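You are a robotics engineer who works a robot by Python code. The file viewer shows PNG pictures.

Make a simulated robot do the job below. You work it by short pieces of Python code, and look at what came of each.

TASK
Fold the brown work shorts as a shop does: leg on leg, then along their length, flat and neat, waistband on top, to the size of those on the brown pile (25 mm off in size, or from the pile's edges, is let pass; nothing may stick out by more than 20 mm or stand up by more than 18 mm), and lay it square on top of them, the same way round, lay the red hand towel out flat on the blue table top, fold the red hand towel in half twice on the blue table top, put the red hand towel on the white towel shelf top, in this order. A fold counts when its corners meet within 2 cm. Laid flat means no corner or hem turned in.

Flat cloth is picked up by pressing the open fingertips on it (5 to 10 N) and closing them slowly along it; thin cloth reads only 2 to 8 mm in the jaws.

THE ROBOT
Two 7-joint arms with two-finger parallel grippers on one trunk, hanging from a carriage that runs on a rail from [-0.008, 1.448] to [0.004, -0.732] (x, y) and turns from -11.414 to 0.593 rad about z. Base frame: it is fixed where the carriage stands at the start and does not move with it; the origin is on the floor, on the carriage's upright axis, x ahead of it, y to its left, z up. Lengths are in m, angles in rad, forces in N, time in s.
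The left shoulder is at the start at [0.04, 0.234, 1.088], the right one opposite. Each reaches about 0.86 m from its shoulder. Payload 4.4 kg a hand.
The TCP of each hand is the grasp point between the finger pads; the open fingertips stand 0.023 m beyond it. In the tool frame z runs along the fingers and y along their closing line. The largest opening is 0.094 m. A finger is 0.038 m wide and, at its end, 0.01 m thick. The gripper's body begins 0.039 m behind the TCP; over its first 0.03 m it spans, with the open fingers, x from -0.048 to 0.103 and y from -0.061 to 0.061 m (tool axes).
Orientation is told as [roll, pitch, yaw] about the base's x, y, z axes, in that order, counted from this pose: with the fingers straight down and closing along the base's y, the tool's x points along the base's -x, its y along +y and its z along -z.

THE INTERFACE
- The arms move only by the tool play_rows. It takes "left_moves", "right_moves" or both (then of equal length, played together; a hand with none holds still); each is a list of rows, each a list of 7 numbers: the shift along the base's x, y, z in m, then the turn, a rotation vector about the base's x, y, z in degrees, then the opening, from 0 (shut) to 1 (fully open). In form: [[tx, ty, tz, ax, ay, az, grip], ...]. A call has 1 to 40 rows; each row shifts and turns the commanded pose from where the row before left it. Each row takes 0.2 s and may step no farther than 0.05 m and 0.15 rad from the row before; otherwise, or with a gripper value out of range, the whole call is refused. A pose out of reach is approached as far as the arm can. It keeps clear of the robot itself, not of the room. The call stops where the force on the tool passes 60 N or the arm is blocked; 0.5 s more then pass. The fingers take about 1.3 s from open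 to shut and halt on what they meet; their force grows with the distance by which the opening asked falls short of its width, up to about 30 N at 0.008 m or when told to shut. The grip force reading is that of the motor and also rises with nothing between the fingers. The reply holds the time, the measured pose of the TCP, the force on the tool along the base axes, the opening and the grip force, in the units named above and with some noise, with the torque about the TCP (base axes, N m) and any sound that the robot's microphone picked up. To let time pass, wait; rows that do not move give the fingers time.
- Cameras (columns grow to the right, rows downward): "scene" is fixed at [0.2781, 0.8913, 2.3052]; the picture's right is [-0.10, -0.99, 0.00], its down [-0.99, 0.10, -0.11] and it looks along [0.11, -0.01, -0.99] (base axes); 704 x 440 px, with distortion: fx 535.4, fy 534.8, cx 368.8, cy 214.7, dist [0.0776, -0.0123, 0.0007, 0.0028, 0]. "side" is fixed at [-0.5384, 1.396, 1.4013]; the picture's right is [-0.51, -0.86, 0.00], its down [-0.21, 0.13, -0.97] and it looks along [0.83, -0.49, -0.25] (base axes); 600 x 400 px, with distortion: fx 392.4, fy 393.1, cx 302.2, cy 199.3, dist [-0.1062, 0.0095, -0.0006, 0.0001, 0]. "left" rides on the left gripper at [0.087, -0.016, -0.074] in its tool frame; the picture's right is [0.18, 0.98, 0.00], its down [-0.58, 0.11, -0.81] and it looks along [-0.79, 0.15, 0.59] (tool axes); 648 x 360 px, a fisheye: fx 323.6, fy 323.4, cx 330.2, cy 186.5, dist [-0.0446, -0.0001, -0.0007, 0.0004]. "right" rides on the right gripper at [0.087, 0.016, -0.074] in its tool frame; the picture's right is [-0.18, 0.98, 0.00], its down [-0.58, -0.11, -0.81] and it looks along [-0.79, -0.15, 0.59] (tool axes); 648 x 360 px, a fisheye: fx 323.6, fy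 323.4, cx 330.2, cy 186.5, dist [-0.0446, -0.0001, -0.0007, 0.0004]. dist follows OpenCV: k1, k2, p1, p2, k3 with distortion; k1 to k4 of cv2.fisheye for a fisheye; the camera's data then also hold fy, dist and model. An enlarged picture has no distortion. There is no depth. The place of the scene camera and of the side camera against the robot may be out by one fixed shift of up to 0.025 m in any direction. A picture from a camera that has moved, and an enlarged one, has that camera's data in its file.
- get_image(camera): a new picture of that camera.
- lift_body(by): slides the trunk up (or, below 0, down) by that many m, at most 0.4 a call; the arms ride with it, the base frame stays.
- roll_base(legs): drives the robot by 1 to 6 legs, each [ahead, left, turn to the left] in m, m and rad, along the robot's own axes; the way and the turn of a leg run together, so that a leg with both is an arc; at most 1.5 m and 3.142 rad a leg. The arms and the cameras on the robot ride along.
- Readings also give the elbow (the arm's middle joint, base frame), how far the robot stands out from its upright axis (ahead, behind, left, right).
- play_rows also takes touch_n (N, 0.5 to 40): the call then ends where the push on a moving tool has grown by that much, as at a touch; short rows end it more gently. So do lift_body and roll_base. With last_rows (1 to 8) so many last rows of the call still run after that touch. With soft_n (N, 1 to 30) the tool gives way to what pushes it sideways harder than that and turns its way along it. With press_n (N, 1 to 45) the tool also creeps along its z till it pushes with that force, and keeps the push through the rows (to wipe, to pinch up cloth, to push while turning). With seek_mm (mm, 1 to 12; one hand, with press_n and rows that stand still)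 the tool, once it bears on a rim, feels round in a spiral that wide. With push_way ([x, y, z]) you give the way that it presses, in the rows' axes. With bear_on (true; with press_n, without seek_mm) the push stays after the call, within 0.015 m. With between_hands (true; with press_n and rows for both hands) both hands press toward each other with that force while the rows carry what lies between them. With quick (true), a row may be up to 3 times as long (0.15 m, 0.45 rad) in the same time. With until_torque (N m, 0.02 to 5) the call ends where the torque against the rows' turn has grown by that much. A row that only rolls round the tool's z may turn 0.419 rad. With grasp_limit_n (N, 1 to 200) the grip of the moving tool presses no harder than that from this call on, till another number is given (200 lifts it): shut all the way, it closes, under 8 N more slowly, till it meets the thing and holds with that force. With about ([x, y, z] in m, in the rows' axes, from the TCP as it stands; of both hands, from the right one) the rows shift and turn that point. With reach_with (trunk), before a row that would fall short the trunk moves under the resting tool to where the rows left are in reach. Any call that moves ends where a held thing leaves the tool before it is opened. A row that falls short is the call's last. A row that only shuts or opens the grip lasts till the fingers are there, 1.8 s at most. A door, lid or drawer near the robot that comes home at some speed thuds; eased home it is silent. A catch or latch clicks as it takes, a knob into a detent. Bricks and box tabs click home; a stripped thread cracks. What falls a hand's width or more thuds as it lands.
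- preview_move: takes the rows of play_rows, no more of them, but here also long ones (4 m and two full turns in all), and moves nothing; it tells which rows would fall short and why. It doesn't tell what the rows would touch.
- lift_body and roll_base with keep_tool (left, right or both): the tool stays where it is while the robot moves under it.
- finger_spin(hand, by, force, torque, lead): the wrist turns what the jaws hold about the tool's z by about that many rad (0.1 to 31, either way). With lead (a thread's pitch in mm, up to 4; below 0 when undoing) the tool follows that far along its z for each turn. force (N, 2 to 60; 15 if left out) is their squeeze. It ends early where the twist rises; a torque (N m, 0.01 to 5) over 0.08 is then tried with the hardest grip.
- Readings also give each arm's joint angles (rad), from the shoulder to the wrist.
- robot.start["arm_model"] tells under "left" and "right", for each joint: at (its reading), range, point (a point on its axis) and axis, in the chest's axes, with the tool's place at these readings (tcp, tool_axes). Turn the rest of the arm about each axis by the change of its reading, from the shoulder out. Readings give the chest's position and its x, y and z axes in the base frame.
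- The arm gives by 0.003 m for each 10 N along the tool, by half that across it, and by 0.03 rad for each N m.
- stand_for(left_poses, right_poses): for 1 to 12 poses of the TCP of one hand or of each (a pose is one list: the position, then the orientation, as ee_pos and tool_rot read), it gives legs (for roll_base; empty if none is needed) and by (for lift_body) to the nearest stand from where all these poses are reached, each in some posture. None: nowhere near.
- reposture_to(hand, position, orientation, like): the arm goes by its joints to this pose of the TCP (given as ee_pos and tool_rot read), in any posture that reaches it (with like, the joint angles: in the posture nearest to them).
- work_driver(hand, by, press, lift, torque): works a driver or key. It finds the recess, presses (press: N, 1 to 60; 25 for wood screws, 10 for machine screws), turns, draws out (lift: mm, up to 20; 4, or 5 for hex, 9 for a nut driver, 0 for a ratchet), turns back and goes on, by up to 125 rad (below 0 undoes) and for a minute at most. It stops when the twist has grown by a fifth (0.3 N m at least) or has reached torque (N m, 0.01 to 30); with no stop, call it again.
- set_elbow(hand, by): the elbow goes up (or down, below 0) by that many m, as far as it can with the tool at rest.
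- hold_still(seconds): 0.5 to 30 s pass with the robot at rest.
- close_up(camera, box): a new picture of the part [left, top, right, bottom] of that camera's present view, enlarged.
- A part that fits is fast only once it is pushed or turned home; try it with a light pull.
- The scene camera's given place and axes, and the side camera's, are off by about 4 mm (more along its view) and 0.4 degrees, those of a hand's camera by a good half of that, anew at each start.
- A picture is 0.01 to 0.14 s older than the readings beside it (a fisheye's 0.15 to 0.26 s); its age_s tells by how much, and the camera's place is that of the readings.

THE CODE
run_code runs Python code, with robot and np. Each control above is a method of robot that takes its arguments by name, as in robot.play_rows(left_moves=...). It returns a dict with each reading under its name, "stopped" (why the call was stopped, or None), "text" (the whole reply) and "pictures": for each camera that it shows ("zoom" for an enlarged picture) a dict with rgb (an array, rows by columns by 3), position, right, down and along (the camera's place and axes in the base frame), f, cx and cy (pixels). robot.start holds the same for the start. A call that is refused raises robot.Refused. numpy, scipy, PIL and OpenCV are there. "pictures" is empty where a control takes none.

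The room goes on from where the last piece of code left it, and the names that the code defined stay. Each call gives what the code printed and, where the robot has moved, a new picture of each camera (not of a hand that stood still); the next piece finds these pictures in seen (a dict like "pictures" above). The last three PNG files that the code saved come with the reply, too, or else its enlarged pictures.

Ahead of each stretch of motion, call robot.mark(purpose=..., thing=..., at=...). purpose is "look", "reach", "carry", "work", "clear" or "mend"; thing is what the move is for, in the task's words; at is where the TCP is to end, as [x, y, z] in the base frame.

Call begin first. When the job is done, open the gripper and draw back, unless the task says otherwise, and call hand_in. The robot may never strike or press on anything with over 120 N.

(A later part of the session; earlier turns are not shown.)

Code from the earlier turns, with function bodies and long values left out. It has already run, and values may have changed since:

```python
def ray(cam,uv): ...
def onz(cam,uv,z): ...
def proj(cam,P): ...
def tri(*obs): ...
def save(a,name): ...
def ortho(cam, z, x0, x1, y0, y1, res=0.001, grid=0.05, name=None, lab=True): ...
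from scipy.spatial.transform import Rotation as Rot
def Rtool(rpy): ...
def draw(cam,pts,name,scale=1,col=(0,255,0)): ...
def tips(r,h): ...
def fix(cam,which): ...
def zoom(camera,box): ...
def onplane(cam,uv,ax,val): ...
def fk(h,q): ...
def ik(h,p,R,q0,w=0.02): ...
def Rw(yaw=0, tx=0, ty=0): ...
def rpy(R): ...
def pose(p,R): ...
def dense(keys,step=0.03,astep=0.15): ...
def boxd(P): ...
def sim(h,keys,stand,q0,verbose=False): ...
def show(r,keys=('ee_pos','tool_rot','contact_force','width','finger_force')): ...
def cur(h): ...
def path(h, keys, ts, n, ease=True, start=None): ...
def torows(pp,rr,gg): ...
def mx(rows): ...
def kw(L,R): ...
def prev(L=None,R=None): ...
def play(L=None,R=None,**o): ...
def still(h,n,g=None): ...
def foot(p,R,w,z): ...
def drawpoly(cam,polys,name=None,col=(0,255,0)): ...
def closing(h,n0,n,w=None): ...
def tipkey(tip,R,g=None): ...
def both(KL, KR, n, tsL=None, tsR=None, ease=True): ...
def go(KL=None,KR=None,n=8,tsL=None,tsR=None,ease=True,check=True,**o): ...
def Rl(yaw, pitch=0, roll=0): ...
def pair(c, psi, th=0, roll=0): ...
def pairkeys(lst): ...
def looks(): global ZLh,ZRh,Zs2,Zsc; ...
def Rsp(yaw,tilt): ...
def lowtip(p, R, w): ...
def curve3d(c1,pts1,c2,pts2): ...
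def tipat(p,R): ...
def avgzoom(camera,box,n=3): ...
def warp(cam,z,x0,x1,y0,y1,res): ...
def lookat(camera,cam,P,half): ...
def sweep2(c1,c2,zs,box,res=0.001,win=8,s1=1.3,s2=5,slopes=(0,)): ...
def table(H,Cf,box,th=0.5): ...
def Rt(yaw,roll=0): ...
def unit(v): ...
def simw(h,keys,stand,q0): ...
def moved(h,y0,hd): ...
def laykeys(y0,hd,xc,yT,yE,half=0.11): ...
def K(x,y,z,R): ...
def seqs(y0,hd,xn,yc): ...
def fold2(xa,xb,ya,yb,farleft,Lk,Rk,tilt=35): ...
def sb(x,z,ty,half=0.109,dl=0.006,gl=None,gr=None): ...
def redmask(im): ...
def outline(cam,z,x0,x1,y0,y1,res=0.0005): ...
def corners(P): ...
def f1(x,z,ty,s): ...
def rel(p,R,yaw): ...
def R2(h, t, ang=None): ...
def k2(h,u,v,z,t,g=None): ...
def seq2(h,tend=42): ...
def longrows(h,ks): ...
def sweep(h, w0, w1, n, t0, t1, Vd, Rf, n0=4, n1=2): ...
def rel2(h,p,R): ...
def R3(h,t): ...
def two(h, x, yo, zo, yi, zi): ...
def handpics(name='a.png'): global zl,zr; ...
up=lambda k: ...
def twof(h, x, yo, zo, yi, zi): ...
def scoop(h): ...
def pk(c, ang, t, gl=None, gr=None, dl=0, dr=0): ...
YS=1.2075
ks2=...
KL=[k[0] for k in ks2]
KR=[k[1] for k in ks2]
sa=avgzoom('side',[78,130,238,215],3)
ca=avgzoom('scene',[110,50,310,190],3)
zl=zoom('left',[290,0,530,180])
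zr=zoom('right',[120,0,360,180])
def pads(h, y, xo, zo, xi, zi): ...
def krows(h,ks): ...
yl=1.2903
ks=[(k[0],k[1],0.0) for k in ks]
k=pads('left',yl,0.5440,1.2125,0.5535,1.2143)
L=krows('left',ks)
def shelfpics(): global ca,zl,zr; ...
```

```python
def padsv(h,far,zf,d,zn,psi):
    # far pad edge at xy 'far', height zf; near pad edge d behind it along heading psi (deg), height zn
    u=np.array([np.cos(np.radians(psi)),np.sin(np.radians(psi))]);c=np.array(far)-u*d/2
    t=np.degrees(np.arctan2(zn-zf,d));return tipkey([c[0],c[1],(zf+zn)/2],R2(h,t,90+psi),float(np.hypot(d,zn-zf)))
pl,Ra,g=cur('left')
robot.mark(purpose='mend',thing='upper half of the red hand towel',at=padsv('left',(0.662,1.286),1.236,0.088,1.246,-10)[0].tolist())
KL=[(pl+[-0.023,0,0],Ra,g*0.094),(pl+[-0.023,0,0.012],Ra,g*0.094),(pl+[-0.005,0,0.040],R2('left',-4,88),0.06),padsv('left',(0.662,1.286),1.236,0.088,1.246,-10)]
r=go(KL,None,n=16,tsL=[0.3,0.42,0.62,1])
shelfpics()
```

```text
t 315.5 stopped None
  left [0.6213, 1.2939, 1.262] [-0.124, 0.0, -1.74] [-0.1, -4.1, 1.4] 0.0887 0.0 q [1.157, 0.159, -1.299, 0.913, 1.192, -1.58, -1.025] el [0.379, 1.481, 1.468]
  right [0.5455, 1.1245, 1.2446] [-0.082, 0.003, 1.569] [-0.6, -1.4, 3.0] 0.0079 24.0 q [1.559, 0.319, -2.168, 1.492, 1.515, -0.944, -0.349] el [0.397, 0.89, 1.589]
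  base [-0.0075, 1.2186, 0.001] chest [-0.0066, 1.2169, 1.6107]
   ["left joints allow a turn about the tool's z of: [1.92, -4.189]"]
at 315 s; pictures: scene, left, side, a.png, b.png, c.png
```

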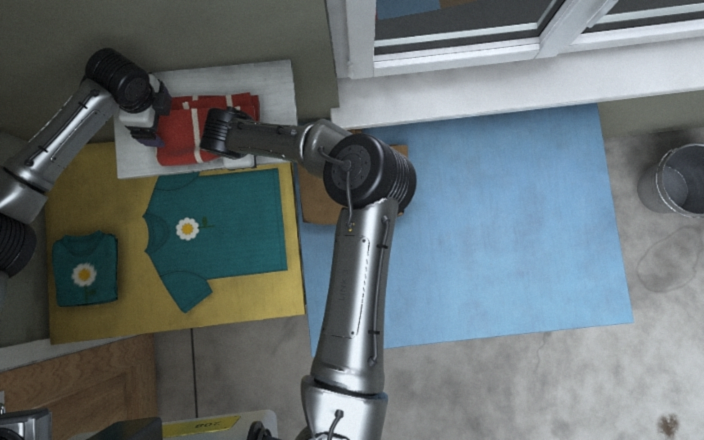

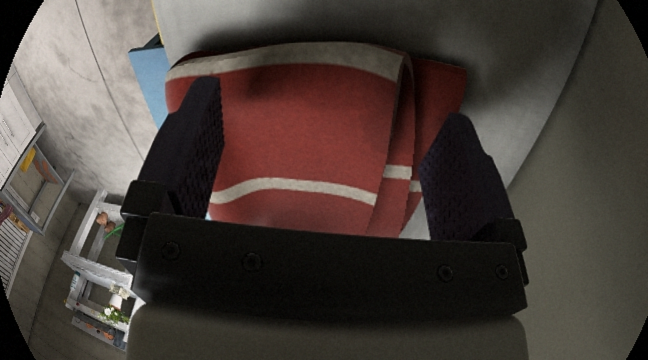

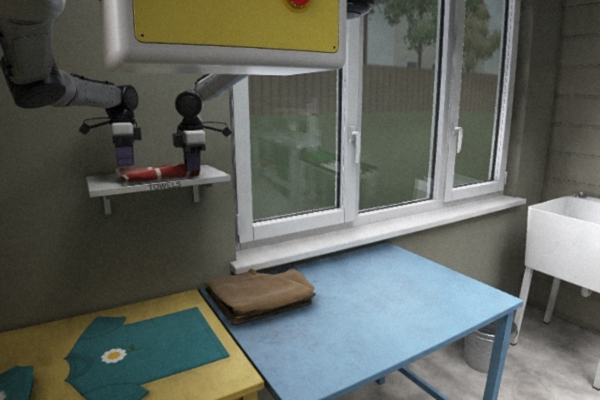

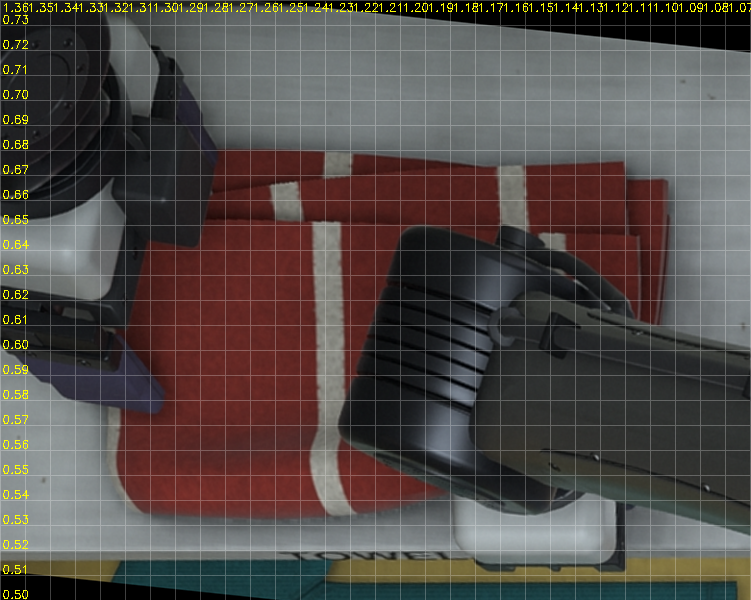

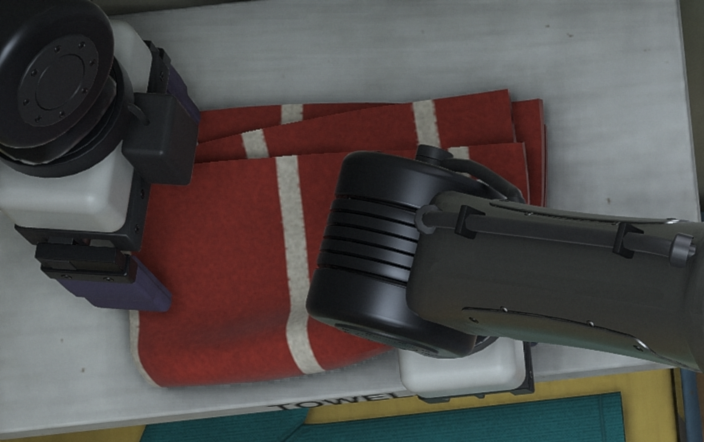

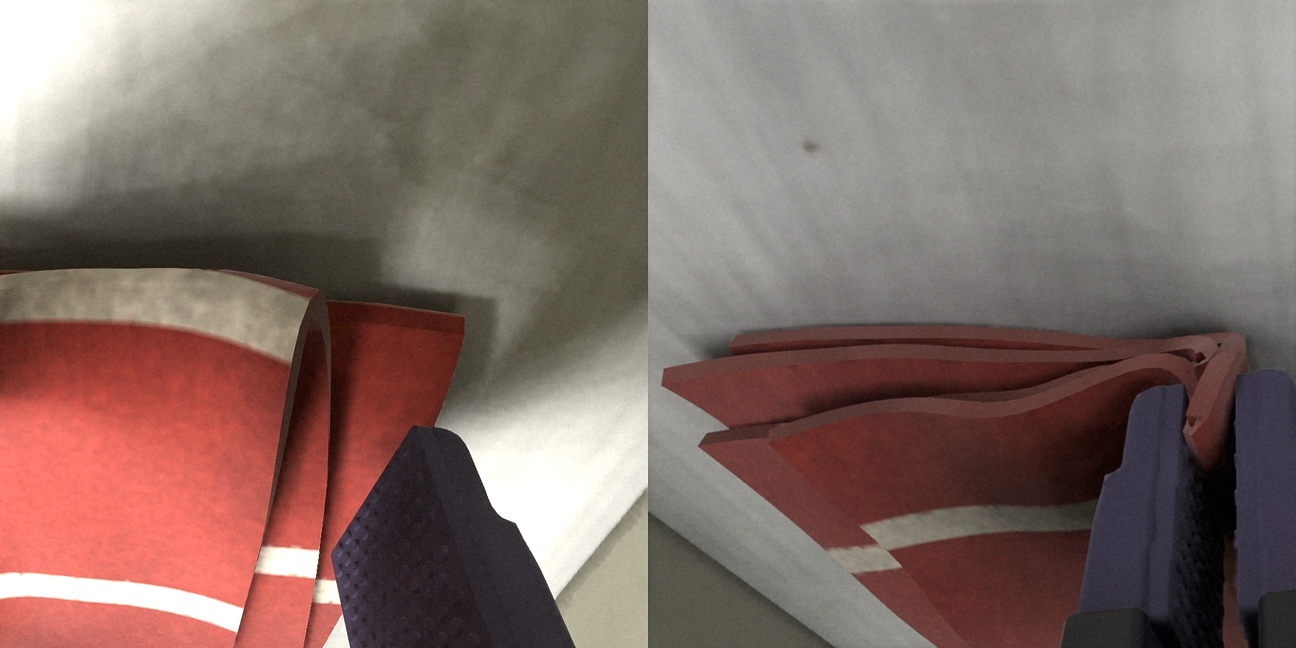

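```python
cl=robot.get_image(camera='left')['pictures']['left']
im=ortho(cl,1.204,0.52,0.71,1.20,1.35,res=0.0003,grid=0.01);save(np.clip(im*1.5,0,255).astype(np.uint8),'a.png')
print('bottom corner',onz(zl,(464,316),1.201),onz(zl,(464,316),1.205),'top',[onz(zl,(318,292),z).round(4) for z in(1.212,1.218,1.224)])
print('bottom edge',onz(zl,(447,400),1.204),'L3 edge',onz(zl,(329,420),1.21),onz(zl,(320,560),1.21))
```

```text
bottom corner [0.6812 1.3053 1.201 ] [0.6797 1.3075 1.205 ] top [array([0.6486, 1.3138, 1.212 ]), array([0.6477, 1.3169, 1.218 ]), array([0.6468, 1.32  , 1.224 ])]
bottom edge [0.6841 1.2868 1.204 ] L3 edge [0.658  1.2829 1.21  ] [0.6667 1.2343 1.21  ]
at 315 s; pictures: a.png
```

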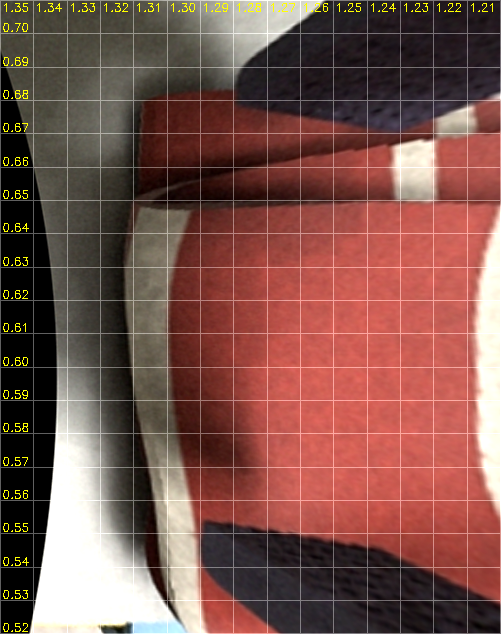

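```python
FP=(0.674,1.302)
robot.mark(purpose='mend',thing='upper half of the red hand towel',at=padsv('left',FP,1.2012,0.068,1.2125,0)[0].tolist())
r=go([padsv('left',FP,1.218,0.088,1.229,0),padsv('left',FP,1.2012,0.088,1.2125,0)],None,n=7,tsL=[0.55,1])
if not r['stopped']:
    r=play(krows('left',[padsv('left',FP,1.2008,0.088-0.004*i,1.2122,0) for i in range(1,6)]),None)
    ca=avgzoom('scene',[130,70,290,180],3);ortho(ca,1.208,0.50,0.74,1.06,1.36,res=0.0004,grid=0.01,name='a.png')
    zl=zoom('left',[170,0,490,220]);save(np.clip(zl['rgb']*1.5,0,255).astype(np.uint8),'b.png')
```

```text
t 317.2 stopped None
  left [0.6341, 1.3016, 1.2323] [-0.122, -0.002, -1.574] [-3.3, 1.3, 8.9] 0.0884 0.1 q [1.131, 0.11, -1.276, 0.75, 1.171, -1.508, -0.969] el [0.377, 1.463, 1.459]
  right [0.5458, 1.1245, 1.2448] [-0.082, 0.003, 1.569] [-0.6, -1.3, 3.1] 0.0079 24.0 q [1.559, 0.319, -2.168, 1.492, 1.515, -0.944, -0.349] el [0.397, 0.89, 1.589]
  base [-0.0075, 1.2186, 0.001] chest [-0.0064, 1.2169, 1.6109]
   ["left joints allow a turn about the tool's z of: [1.92, -4.014]"]
t 318.6 stopped None
  left [0.6441, 1.3021, 1.2315] [-0.164, -0.002, -1.572] [-5.8, -1.5, 13.4] 0.0679 0.0 q [1.159, 0.03, -1.265, 0.56, 1.192, -1.515, -1.072] el [0.381, 1.433, 1.469]
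  right [0.546, 1.1245, 1.2447] [-0.082, 0.003, 1.569] [-0.2, -1.1, 3.2] 0.0079 23.6 q [1.557, 0.319, -2.168, 1.492, 1.515, -0.944, -0.349] el [0.397, 0.89, 1.588]
  base [-0.0075, 1.2186, 0.001] chest [-0.0062, 1.2169, 1.6107]
   ["left joints allow a turn about the tool's z of: [1.92, -4.189]"]
at 319 s; pictures: scene, left, side, a.png, b.png
```

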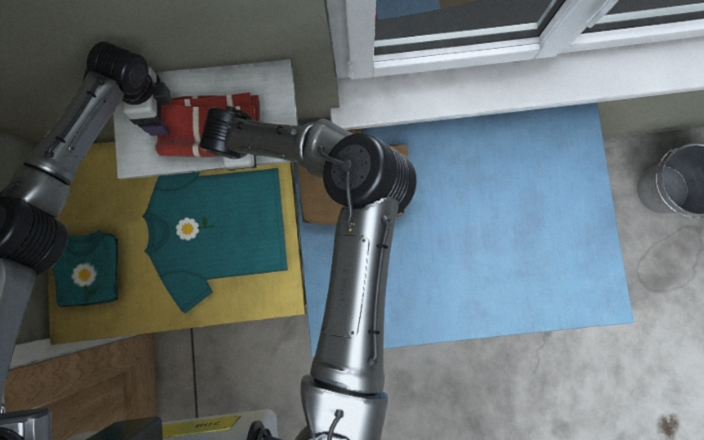

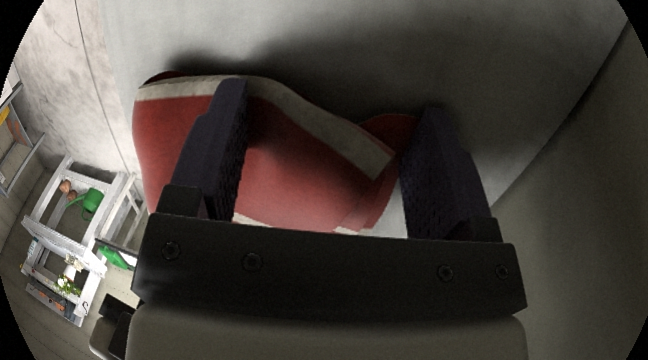

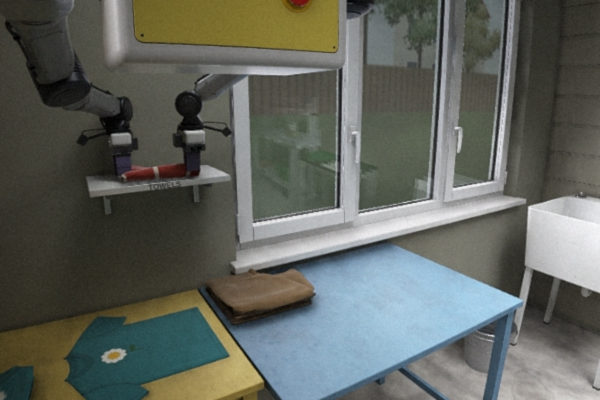

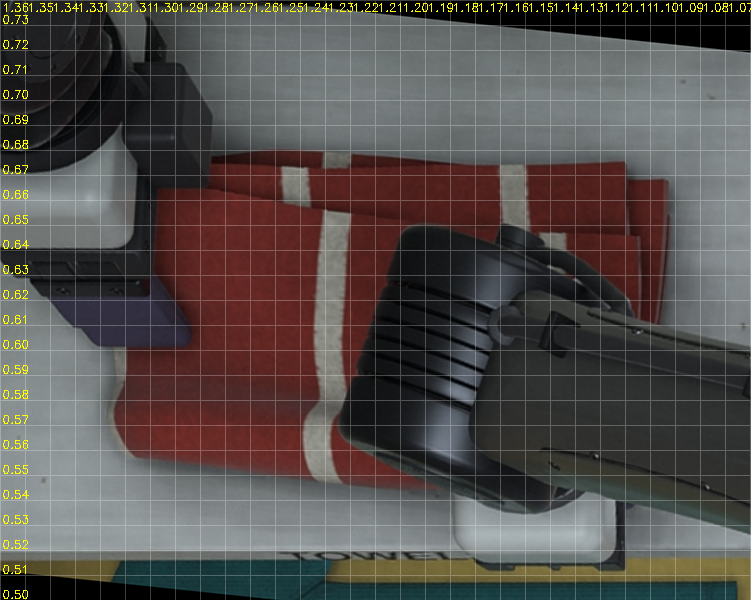

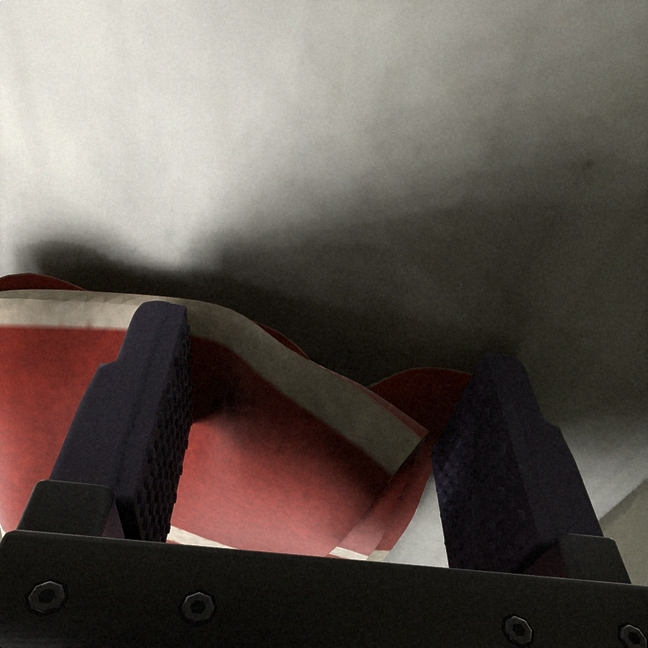

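```python
ZS=1.197
pr,Rb,_=cur('right')
KL=[padsv('left',FP,1.2030,0.088,1.2140,0),padsv('left',FP,1.2030,0.088,1.2140,0)]
KR=[(pr+[0,0,-0.001],Rb,0.008),(pr+[0.004,0,-0.002],Rb,0.042),(pr+[0.006,0,0.02],Rb,0.046),tipkey([0.585,1.121,1.255],R2('right',-3,90),0.046),tipkey([0.628,1.120,1.243],R2('right',0,90),0.042)]
robot.mark(purpose='mend',thing='top corner of the red hand towel',at=KR[-1][0].tolist())
L=krows('left',[padsv('left',FP,1.2012+0.0004*i,0.068+0.004*i,1.2125+0.0003*i,0) for i in range(1,6)])
R=path('right',KR,[0.08,0.42,0.58,0.8,1],18,ease=False)
L=L+[[0,0,0,0,0,0,L[-1][6]]]*(len(R)-len(L))
r=play(L,R)
def rightpics():
    global ca,zr
    ca=avgzoom('scene',[130,70,290,180],3);ortho(ca,1.208,0.50,0.74,1.06,1.36,res=0.0004,grid=0.01,name='a.png')
    zr=zoom('right',[170,0,490,220]);save(zr['rgb'],'b.png')
    cr=robot.get_image(camera='right')['pictures']['right'];ortho(cr,1.212,0.52,0.70,1.07,1.22,res=0.0003,grid=0.01,name='c.png')
rightpics()
```

```text
t 323.4 stopped None
  left [0.6343, 1.3017, 1.2314] [-0.115, -0.002, -1.567] [0.5, -2.8, 12.2] 0.0886 0.0 q [1.141, 0.117, -1.318, 0.759, 1.204, -1.487, -0.951] el [0.378, 1.465, 1.462]
  right [0.6272, 1.1199, 1.2647] [-0.003, -0.004, 1.571] [-1.8, -2.4, 1.3] 0.0421 0.1 q [1.491, 0.225, -2.046, 1.065, 1.751, -1.101, -0.754] el [0.403, 0.927, 1.567]
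  base [-0.0075, 1.2186, 0.001] chest [-0.0062, 1.2169, 1.6113]
   ["left joints allow a turn about the tool's z of: [1.92, -4.014]", "right joints allow a turn about the tool's z of: [3.84, -2.269]"]
at 323 s; pictures: scene, right, left, side, a.png, b.png, c.png
```

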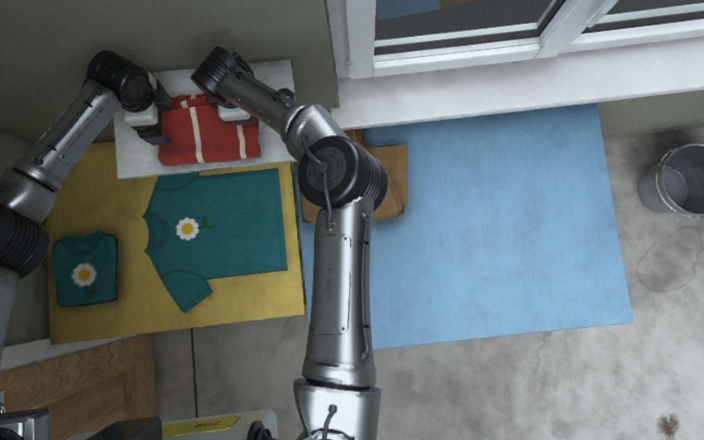

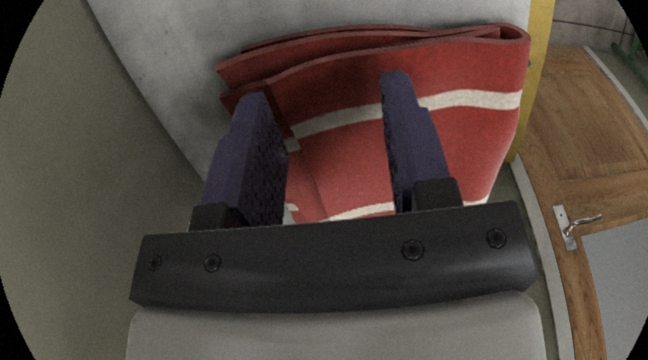

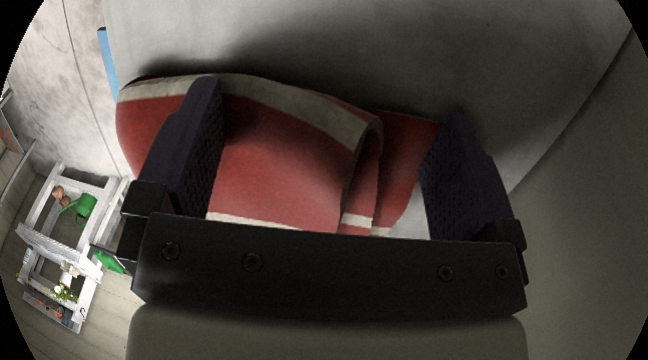

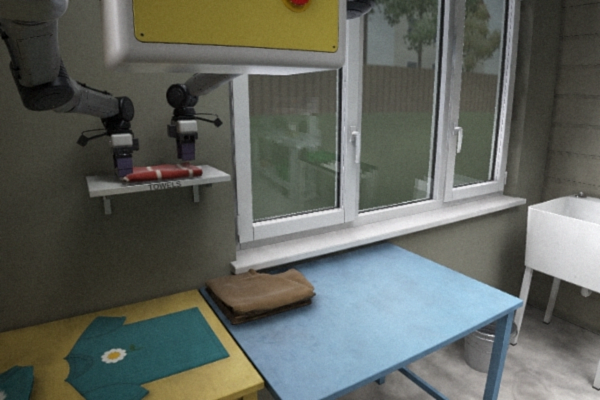

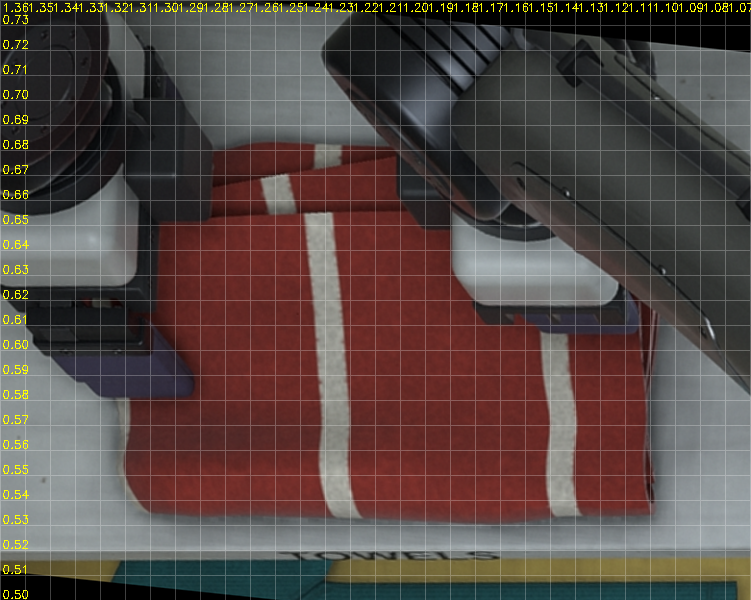

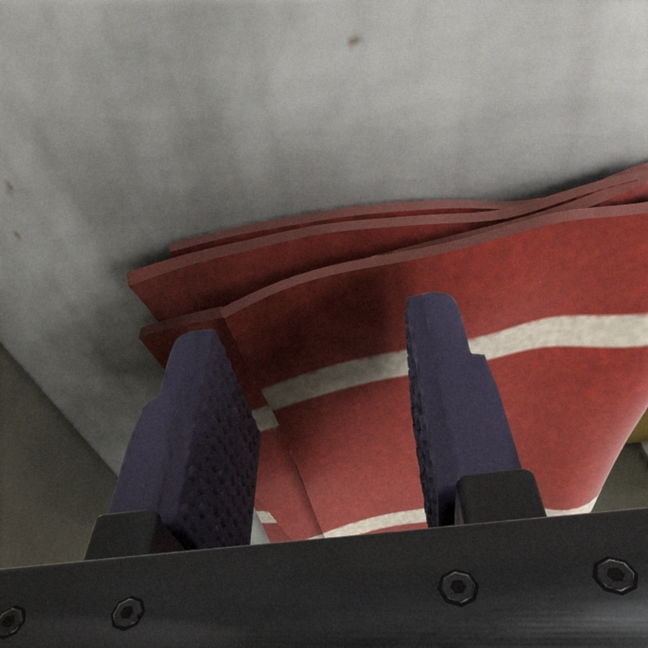

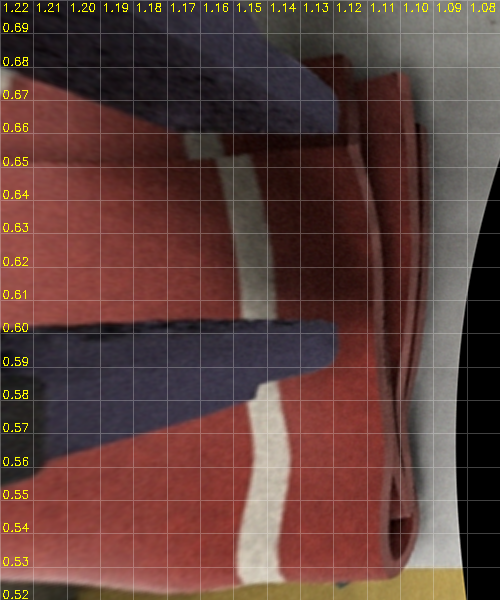

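```python
def nearpin(h,y,xn,zn,xf,zf): return padsv(h,(xf,y),zf,xf-xn,zn,0)
YR=1.121
robot.mark(purpose='mend',thing='top corner of the red hand towel',at=nearpin('right',YR,0.622,1.2125,0.628,1.2145)[0].tolist())
r=go(None,[nearpin('right',YR,0.622,1.2125,0.661,1.2170)],n=5)
zr0=zoom('right',[220,20,430,170])
if not r['stopped']:
    ks=[nearpin('right',YR,0.622,1.2125,0.661-0.0041*i,1.2170-0.003*(i/8)**2) for i in range(1,9)]
    R=krows('right',ks)+[[0,0,0,0,0,0,0.0]]*2
    r=play(None,R,grasp_limit_n=25)
    zr=zoom('right',[220,20,430,170]);save(np.hstack([np.clip(zr0['rgb']*1.4,0,255).astype(np.uint8),np.clip(zr['rgb']*1.4,0,255).astype(np.uint8)]),'a.png')
```

```text
t 324.9 stopped None
  left [0.6343, 1.3017, 1.2314] [-0.115, -0.002, -1.567] [0.9, -2.8, 12.0] 0.0886 0.0 q [1.141, 0.117, -1.318, 0.759, 1.204, -1.487, -0.951] el [0.378, 1.465, 1.462]
  right [0.6395, 1.1202, 1.2398] [-0.108, -0.002, 1.571] [-2.9, -2.0, 4.5] 0.0374 1.1 q [1.452, 0.209, -2.066, 1.037, 1.653, -0.993, -0.71] el [0.401, 0.932, 1.553]
  base [-0.0075, 1.2186, 0.001] chest [-0.0061, 1.2169, 1.6113]
   ["right joints allow a turn about the tool's z of: [3.84, -2.269]"]
t 327.8 stopped None
  left [0.6344, 1.3016, 1.2314] [-0.115, -0.002, -1.567] [0.3, -2.5, 10.8] 0.0886 0.1 q [1.141, 0.119, -1.318, 0.761, 1.204, -1.489, -0.949] el [0.378, 1.466, 1.461]
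  right [0.6206, 1.1214, 1.2374] [-0.244, 0.002, 1.573] [-1.1, -2.5, 7.9] 0.004 30.2 q [1.517, 0.251, -2.173, 1.251, 1.463, -0.852, -0.438] el [0.401, 0.915, 1.573]
  base [-0.0075, 1.2186, 0.001] chest [-0.0059, 1.2168, 1.6108]
   ["right joints allow a turn about the tool's z of: [3.491, -2.443]"]
at 328 s; pictures: scene, right, side, a.png
```

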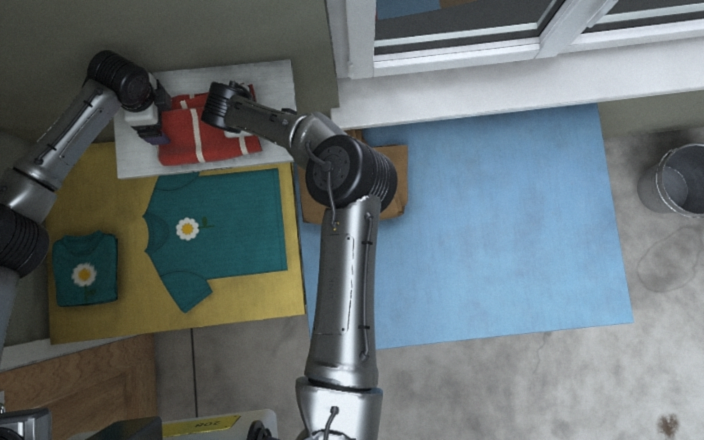

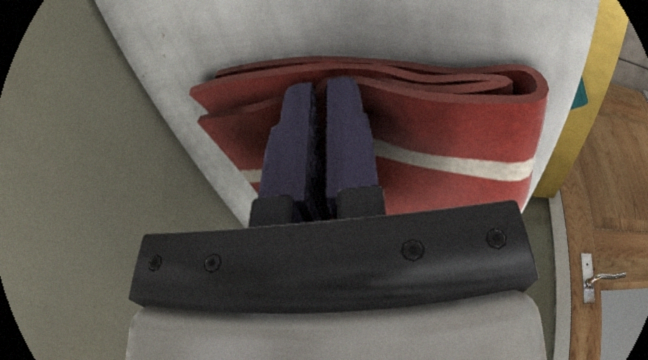

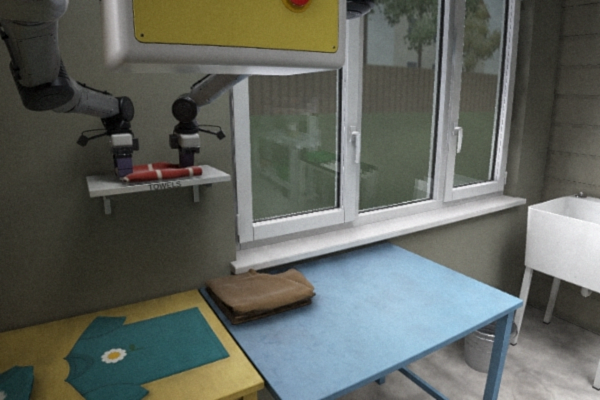

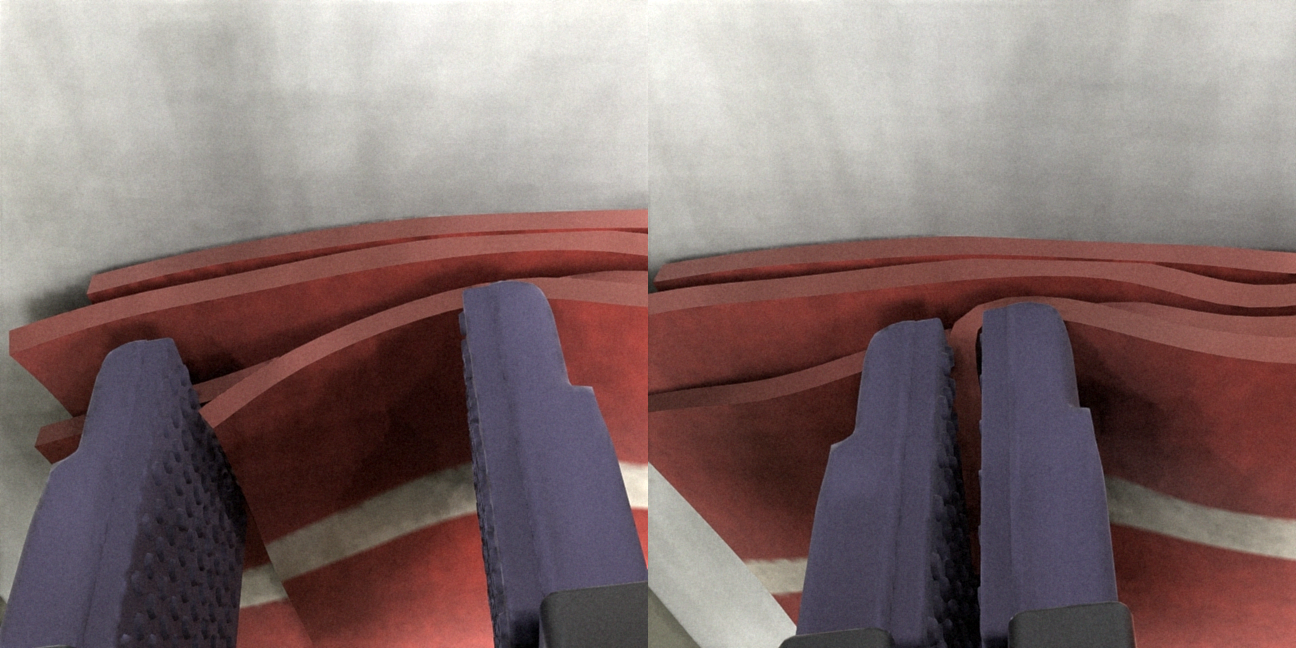

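```python
def kr(x,y,z,t,psi,g=None): return tipkey([x,y,z],R2('right',-t,90+psi),g)
KR=[kr(0.625,1.122,1.238,12,0),kr(0.627,1.126,1.264,10,3),kr(0.643,1.129,1.246,6,5),kr(0.652,1.129,1.2215,4,5)]
robot.mark(purpose='mend',thing='top corner of the red hand towel',at=KR[-1][0].tolist())
r=go(None,KR,n=12,tsL=None,tsR=[0.25,0.5,0.76,1])
rightpics()
```

```text
t 330.6 stopped None
  left [0.6343, 1.3017, 1.2314] [-0.115, -0.002, -1.567] [1.2, -3.7, 10.4] 0.0886 0.0 q [1.14, 0.117, -1.318, 0.757, 1.204, -1.485, -0.951] el [0.377, 1.465, 1.462]
  right [0.6493, 1.1284, 1.2409] [-0.073, 0.0, 1.651] [-2.2, -0.7, 3.3] 0.004 30.2 q [1.433, 0.159, -2.049, 0.923, 1.721, -1.035, -0.876] el [0.402, 0.951, 1.546]
  base [-0.0075, 1.2186, 0.001] chest [-0.0061, 1.217, 1.612]
   ["right joints allow a turn about the tool's z of: [4.014, -2.094]"]
at 331 s; pictures: scene, right, side, a.png, b.png, c.png
```

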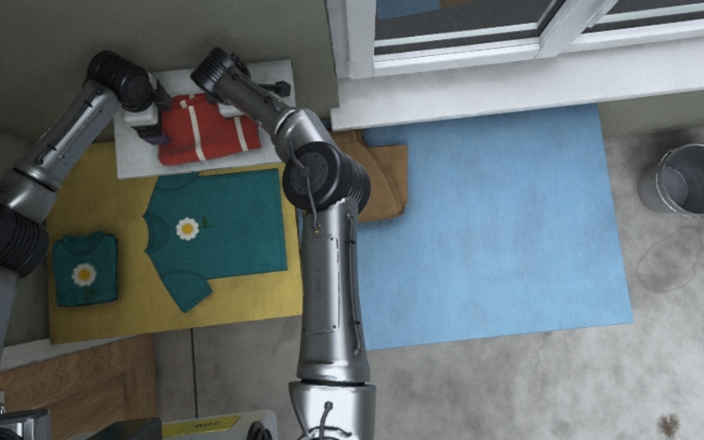

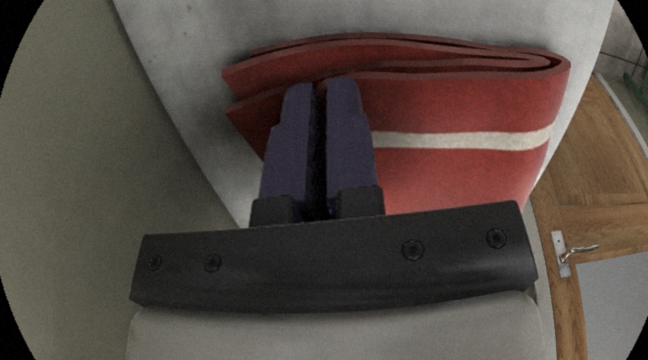

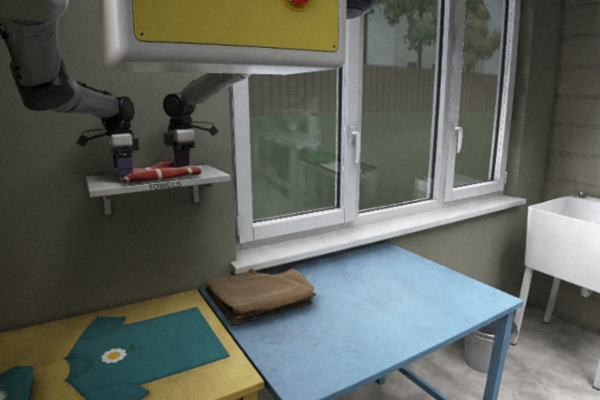

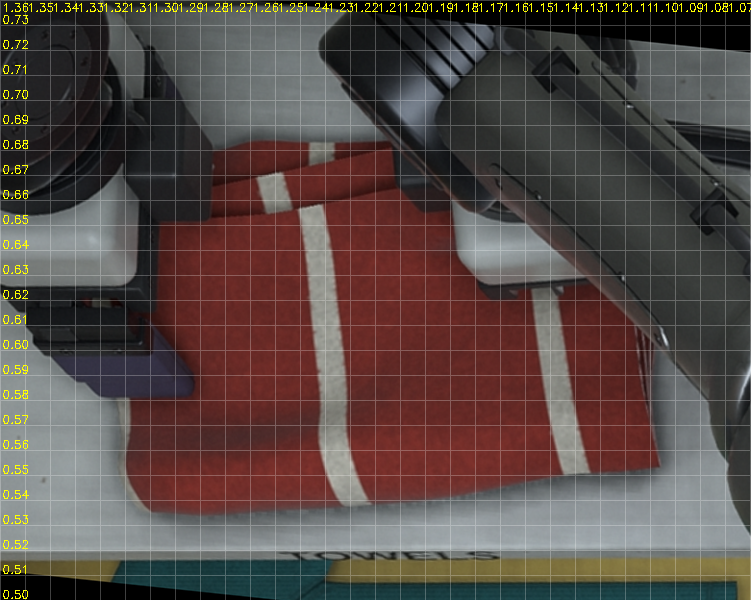

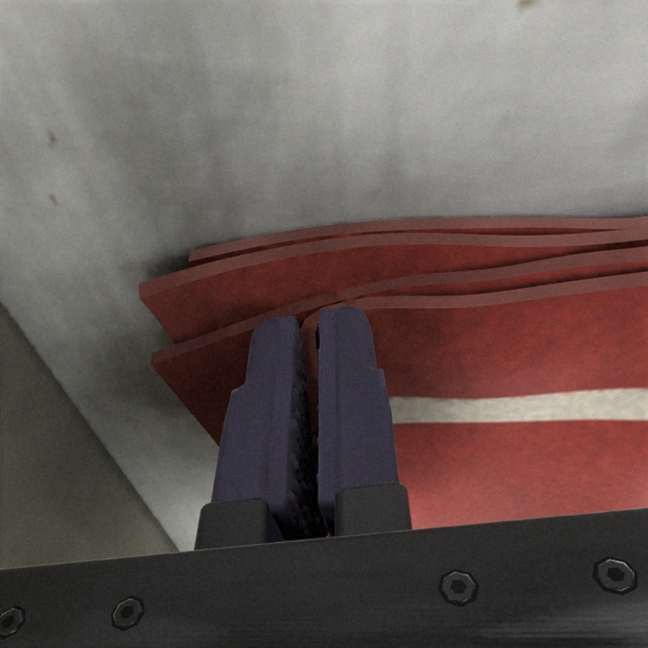

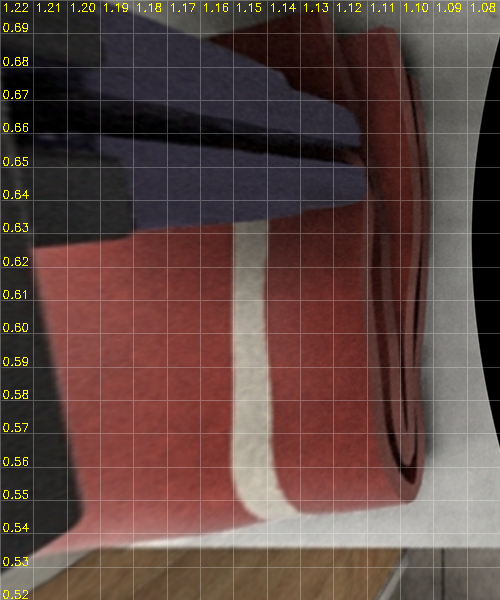

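```python
YL=1.298
robot.mark(purpose='mend',thing='upper half of the red hand towel',at=nearpin('left',YL,0.616,1.2125,0.625,1.2125)[0].tolist())
KL=[padsv('left',FP,1.219,0.088,1.230,0),nearpin('left',YL,0.612,1.238,0.670,1.236),nearpin('left',YL,0.616,1.2130,0.668,1.2125)]
r=go(KL,None,n=11,tsL=[0.25,0.62,1])
zl=zoom('left',[230,20,450,180]);save(np.clip(zl['rgb']*1.6,0,255).astype(np.uint8),'a.png')
```

```text
t 333.5 stopped None
  left [0.6403, 1.2981, 1.2338] [-0.031, 0.002, -1.573] [-2.9, -2.5, 8.9] 0.0511 1.0 q [1.134, 0.134, -1.318, 0.819, 1.147, -1.436, -0.911] el [0.376, 1.472, 1.461]
  right [0.6488, 1.1285, 1.2405] [-0.073, 0.0, 1.651] [-1.7, -2.3, 2.1] 0.004 30.3 q [1.433, 0.159, -2.051, 0.923, 1.721, -1.035, -0.876] el [0.402, 0.951, 1.546]
  base [-0.0075, 1.2186, 0.001] chest [-0.0065, 1.217, 1.612]
   ["left joints allow a turn about the tool's z of: [2.094, -4.014]"]
at 334 s; pictures: scene, left, side, a.png
```

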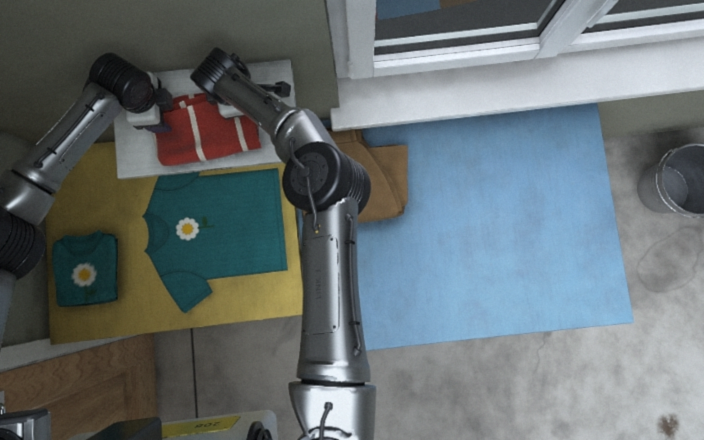

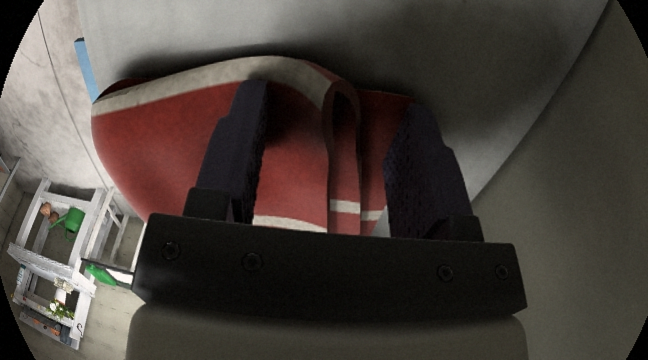

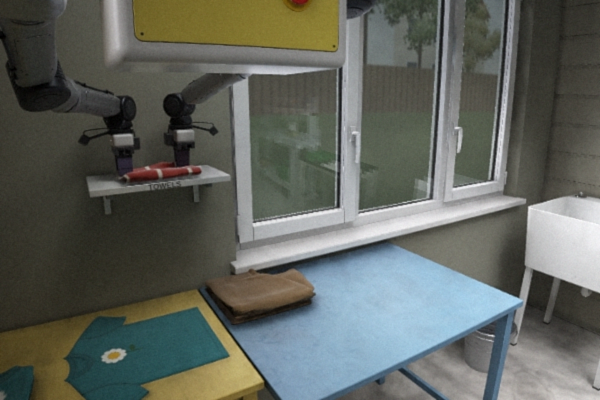

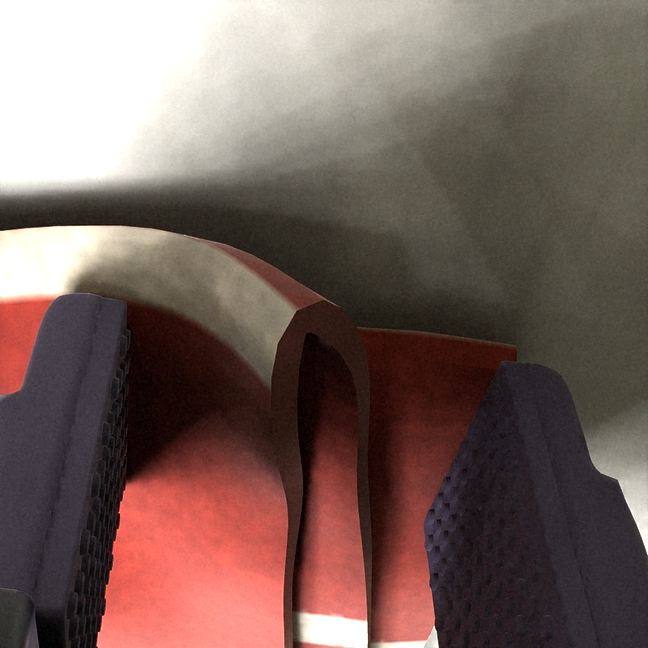

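```python
ks=[nearpin('left',YL,0.616,1.2122,0.667-0.0043*i,1.2135 if i<9 else 1.213) for i in range(1,11)]
L=krows('left',ks)+[[0,0,0,0,0,0,0.0]]*2
robot.mark(purpose='mend',thing='upper half of the red hand towel',at=ks[-1][0].tolist())
r=play(L,None,grasp_limit_n=25)
zl=zoom('left',[230,20,450,180]);save(np.clip(zl['rgb']*1.6,0,255).astype(np.uint8),'b.png')
ca=avgzoom('scene',[130,70,290,180],3);ortho(ca,1.208,0.50,0.74,1.06,1.36,res=0.0004,grid=0.01,name='a.png');
```

```text
t 336.4 stopped None
  left [0.618, 1.299, 1.2363] [0.112, 0.0, -1.562] [1.0, 0.3, 8.8] 0.0063 25.9 q [1.091, 0.264, -1.342, 1.133, 1.028, -1.384, -0.709] el [0.364, 1.52, 1.447]
  right [0.649, 1.1287, 1.2408] [-0.073, 0.0, 1.651] [-1.6, -2.7, 2.6] 0.004 29.5 q [1.433, 0.159, -2.051, 0.925, 1.721, -1.035, -0.876] el [0.402, 0.951, 1.547]
  base [-0.0075, 1.2186, 0.001] chest [-0.0063, 1.2172, 1.6119]
   ["left joints allow a turn about the tool's z of: [2.269, -4.363]"]
at 336 s; pictures: scene, left, side, b.png, a.png
```

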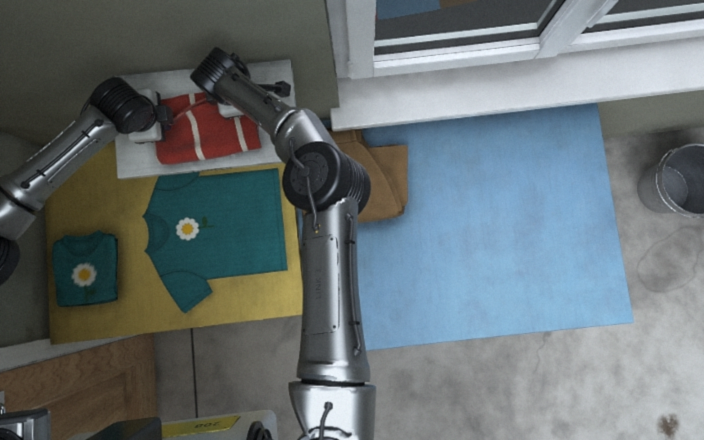

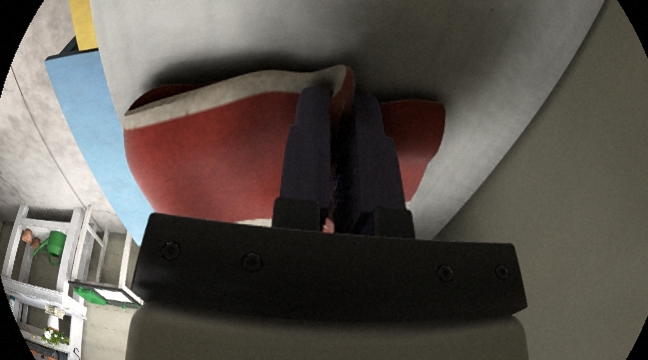

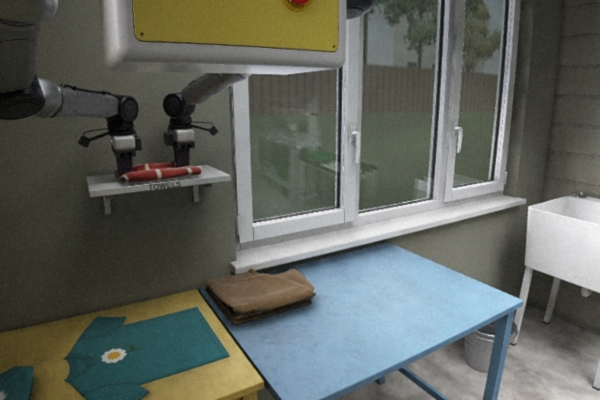

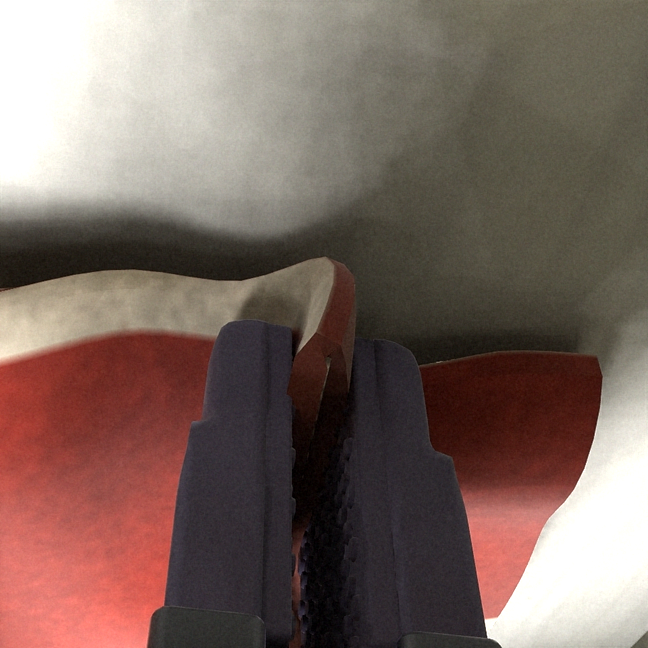

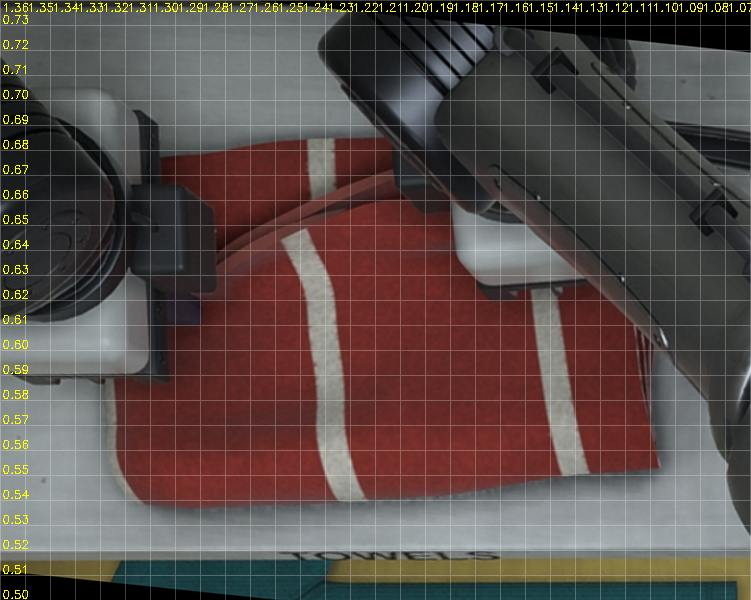

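```python
print('lower corner',onz(zl,(600,358),1.204))
def kl(x,y,z,t,psi,g=None): return tipkey([x,y,z],R2('left',-t,90+psi),g)
KL=[kl(0.616,1.298,1.240,8,0),kl(0.598,1.294,1.272,12,-2),kl(0.580,1.290,1.294,15,-3)]
KR=[kr(0.643,1.127,1.243,7,4),kr(0.618,1.123,1.270,11,2),kr(0.592,1.120,1.287,15,0)]
robot.mark(purpose='mend',thing='upper half of the red hand towel',at=KR[-1][0].tolist())
r=go(KL,KR,n=11,tsL=[0.3,0.66,1])
def bothpics():
    global ca,zl,zr
    ca=avgzoom('scene',[130,70,290,180],3);ortho(ca,1.208,0.50,0.74,1.06,1.36,res=0.0004,grid=0.01,name='a.png')
    zl=zoom('left',[220,0,520,200]);zr=zoom('right',[130,0,430,200]);save(np.hstack([np.clip(zl['rgb']*1.5,0,255).astype(np.uint8),np.clip(zr['rgb']*1.3,0,255).astype(np.uint8)]),'b.png')
bothpics()
```

```text
lower corner [0.6756 1.3066 1.204 ]
t 339.8 stopped None
  left [0.5723, 1.2902, 1.3118] [0.258, 0.003, -1.628] [-1.0, -2.5, -0.8] 0.0056 23.0 q [1.143, 0.403, -1.354, 1.562, 0.951, -1.478, -0.513] el [0.36, 1.571, 1.47]
  right [0.5861, 1.1197, 1.3093] [-0.258, 0.007, 1.576] [-0.8, -0.8, 0.1] 0.004 29.8 q [1.688, 0.333, -2.183, 1.529, 1.431, -0.918, -0.29] el [0.395, 0.884, 1.636]
  base [-0.0075, 1.2186, 0.001] chest [-0.0068, 1.2169, 1.6118]
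   ["left joints allow a turn about the tool's z of: [2.618, -4.363]", "right joints allow a turn about the tool's z of: [3.316, -2.618]"]
at 340 s; pictures: scene, right, left, side, a.png, b.png
```

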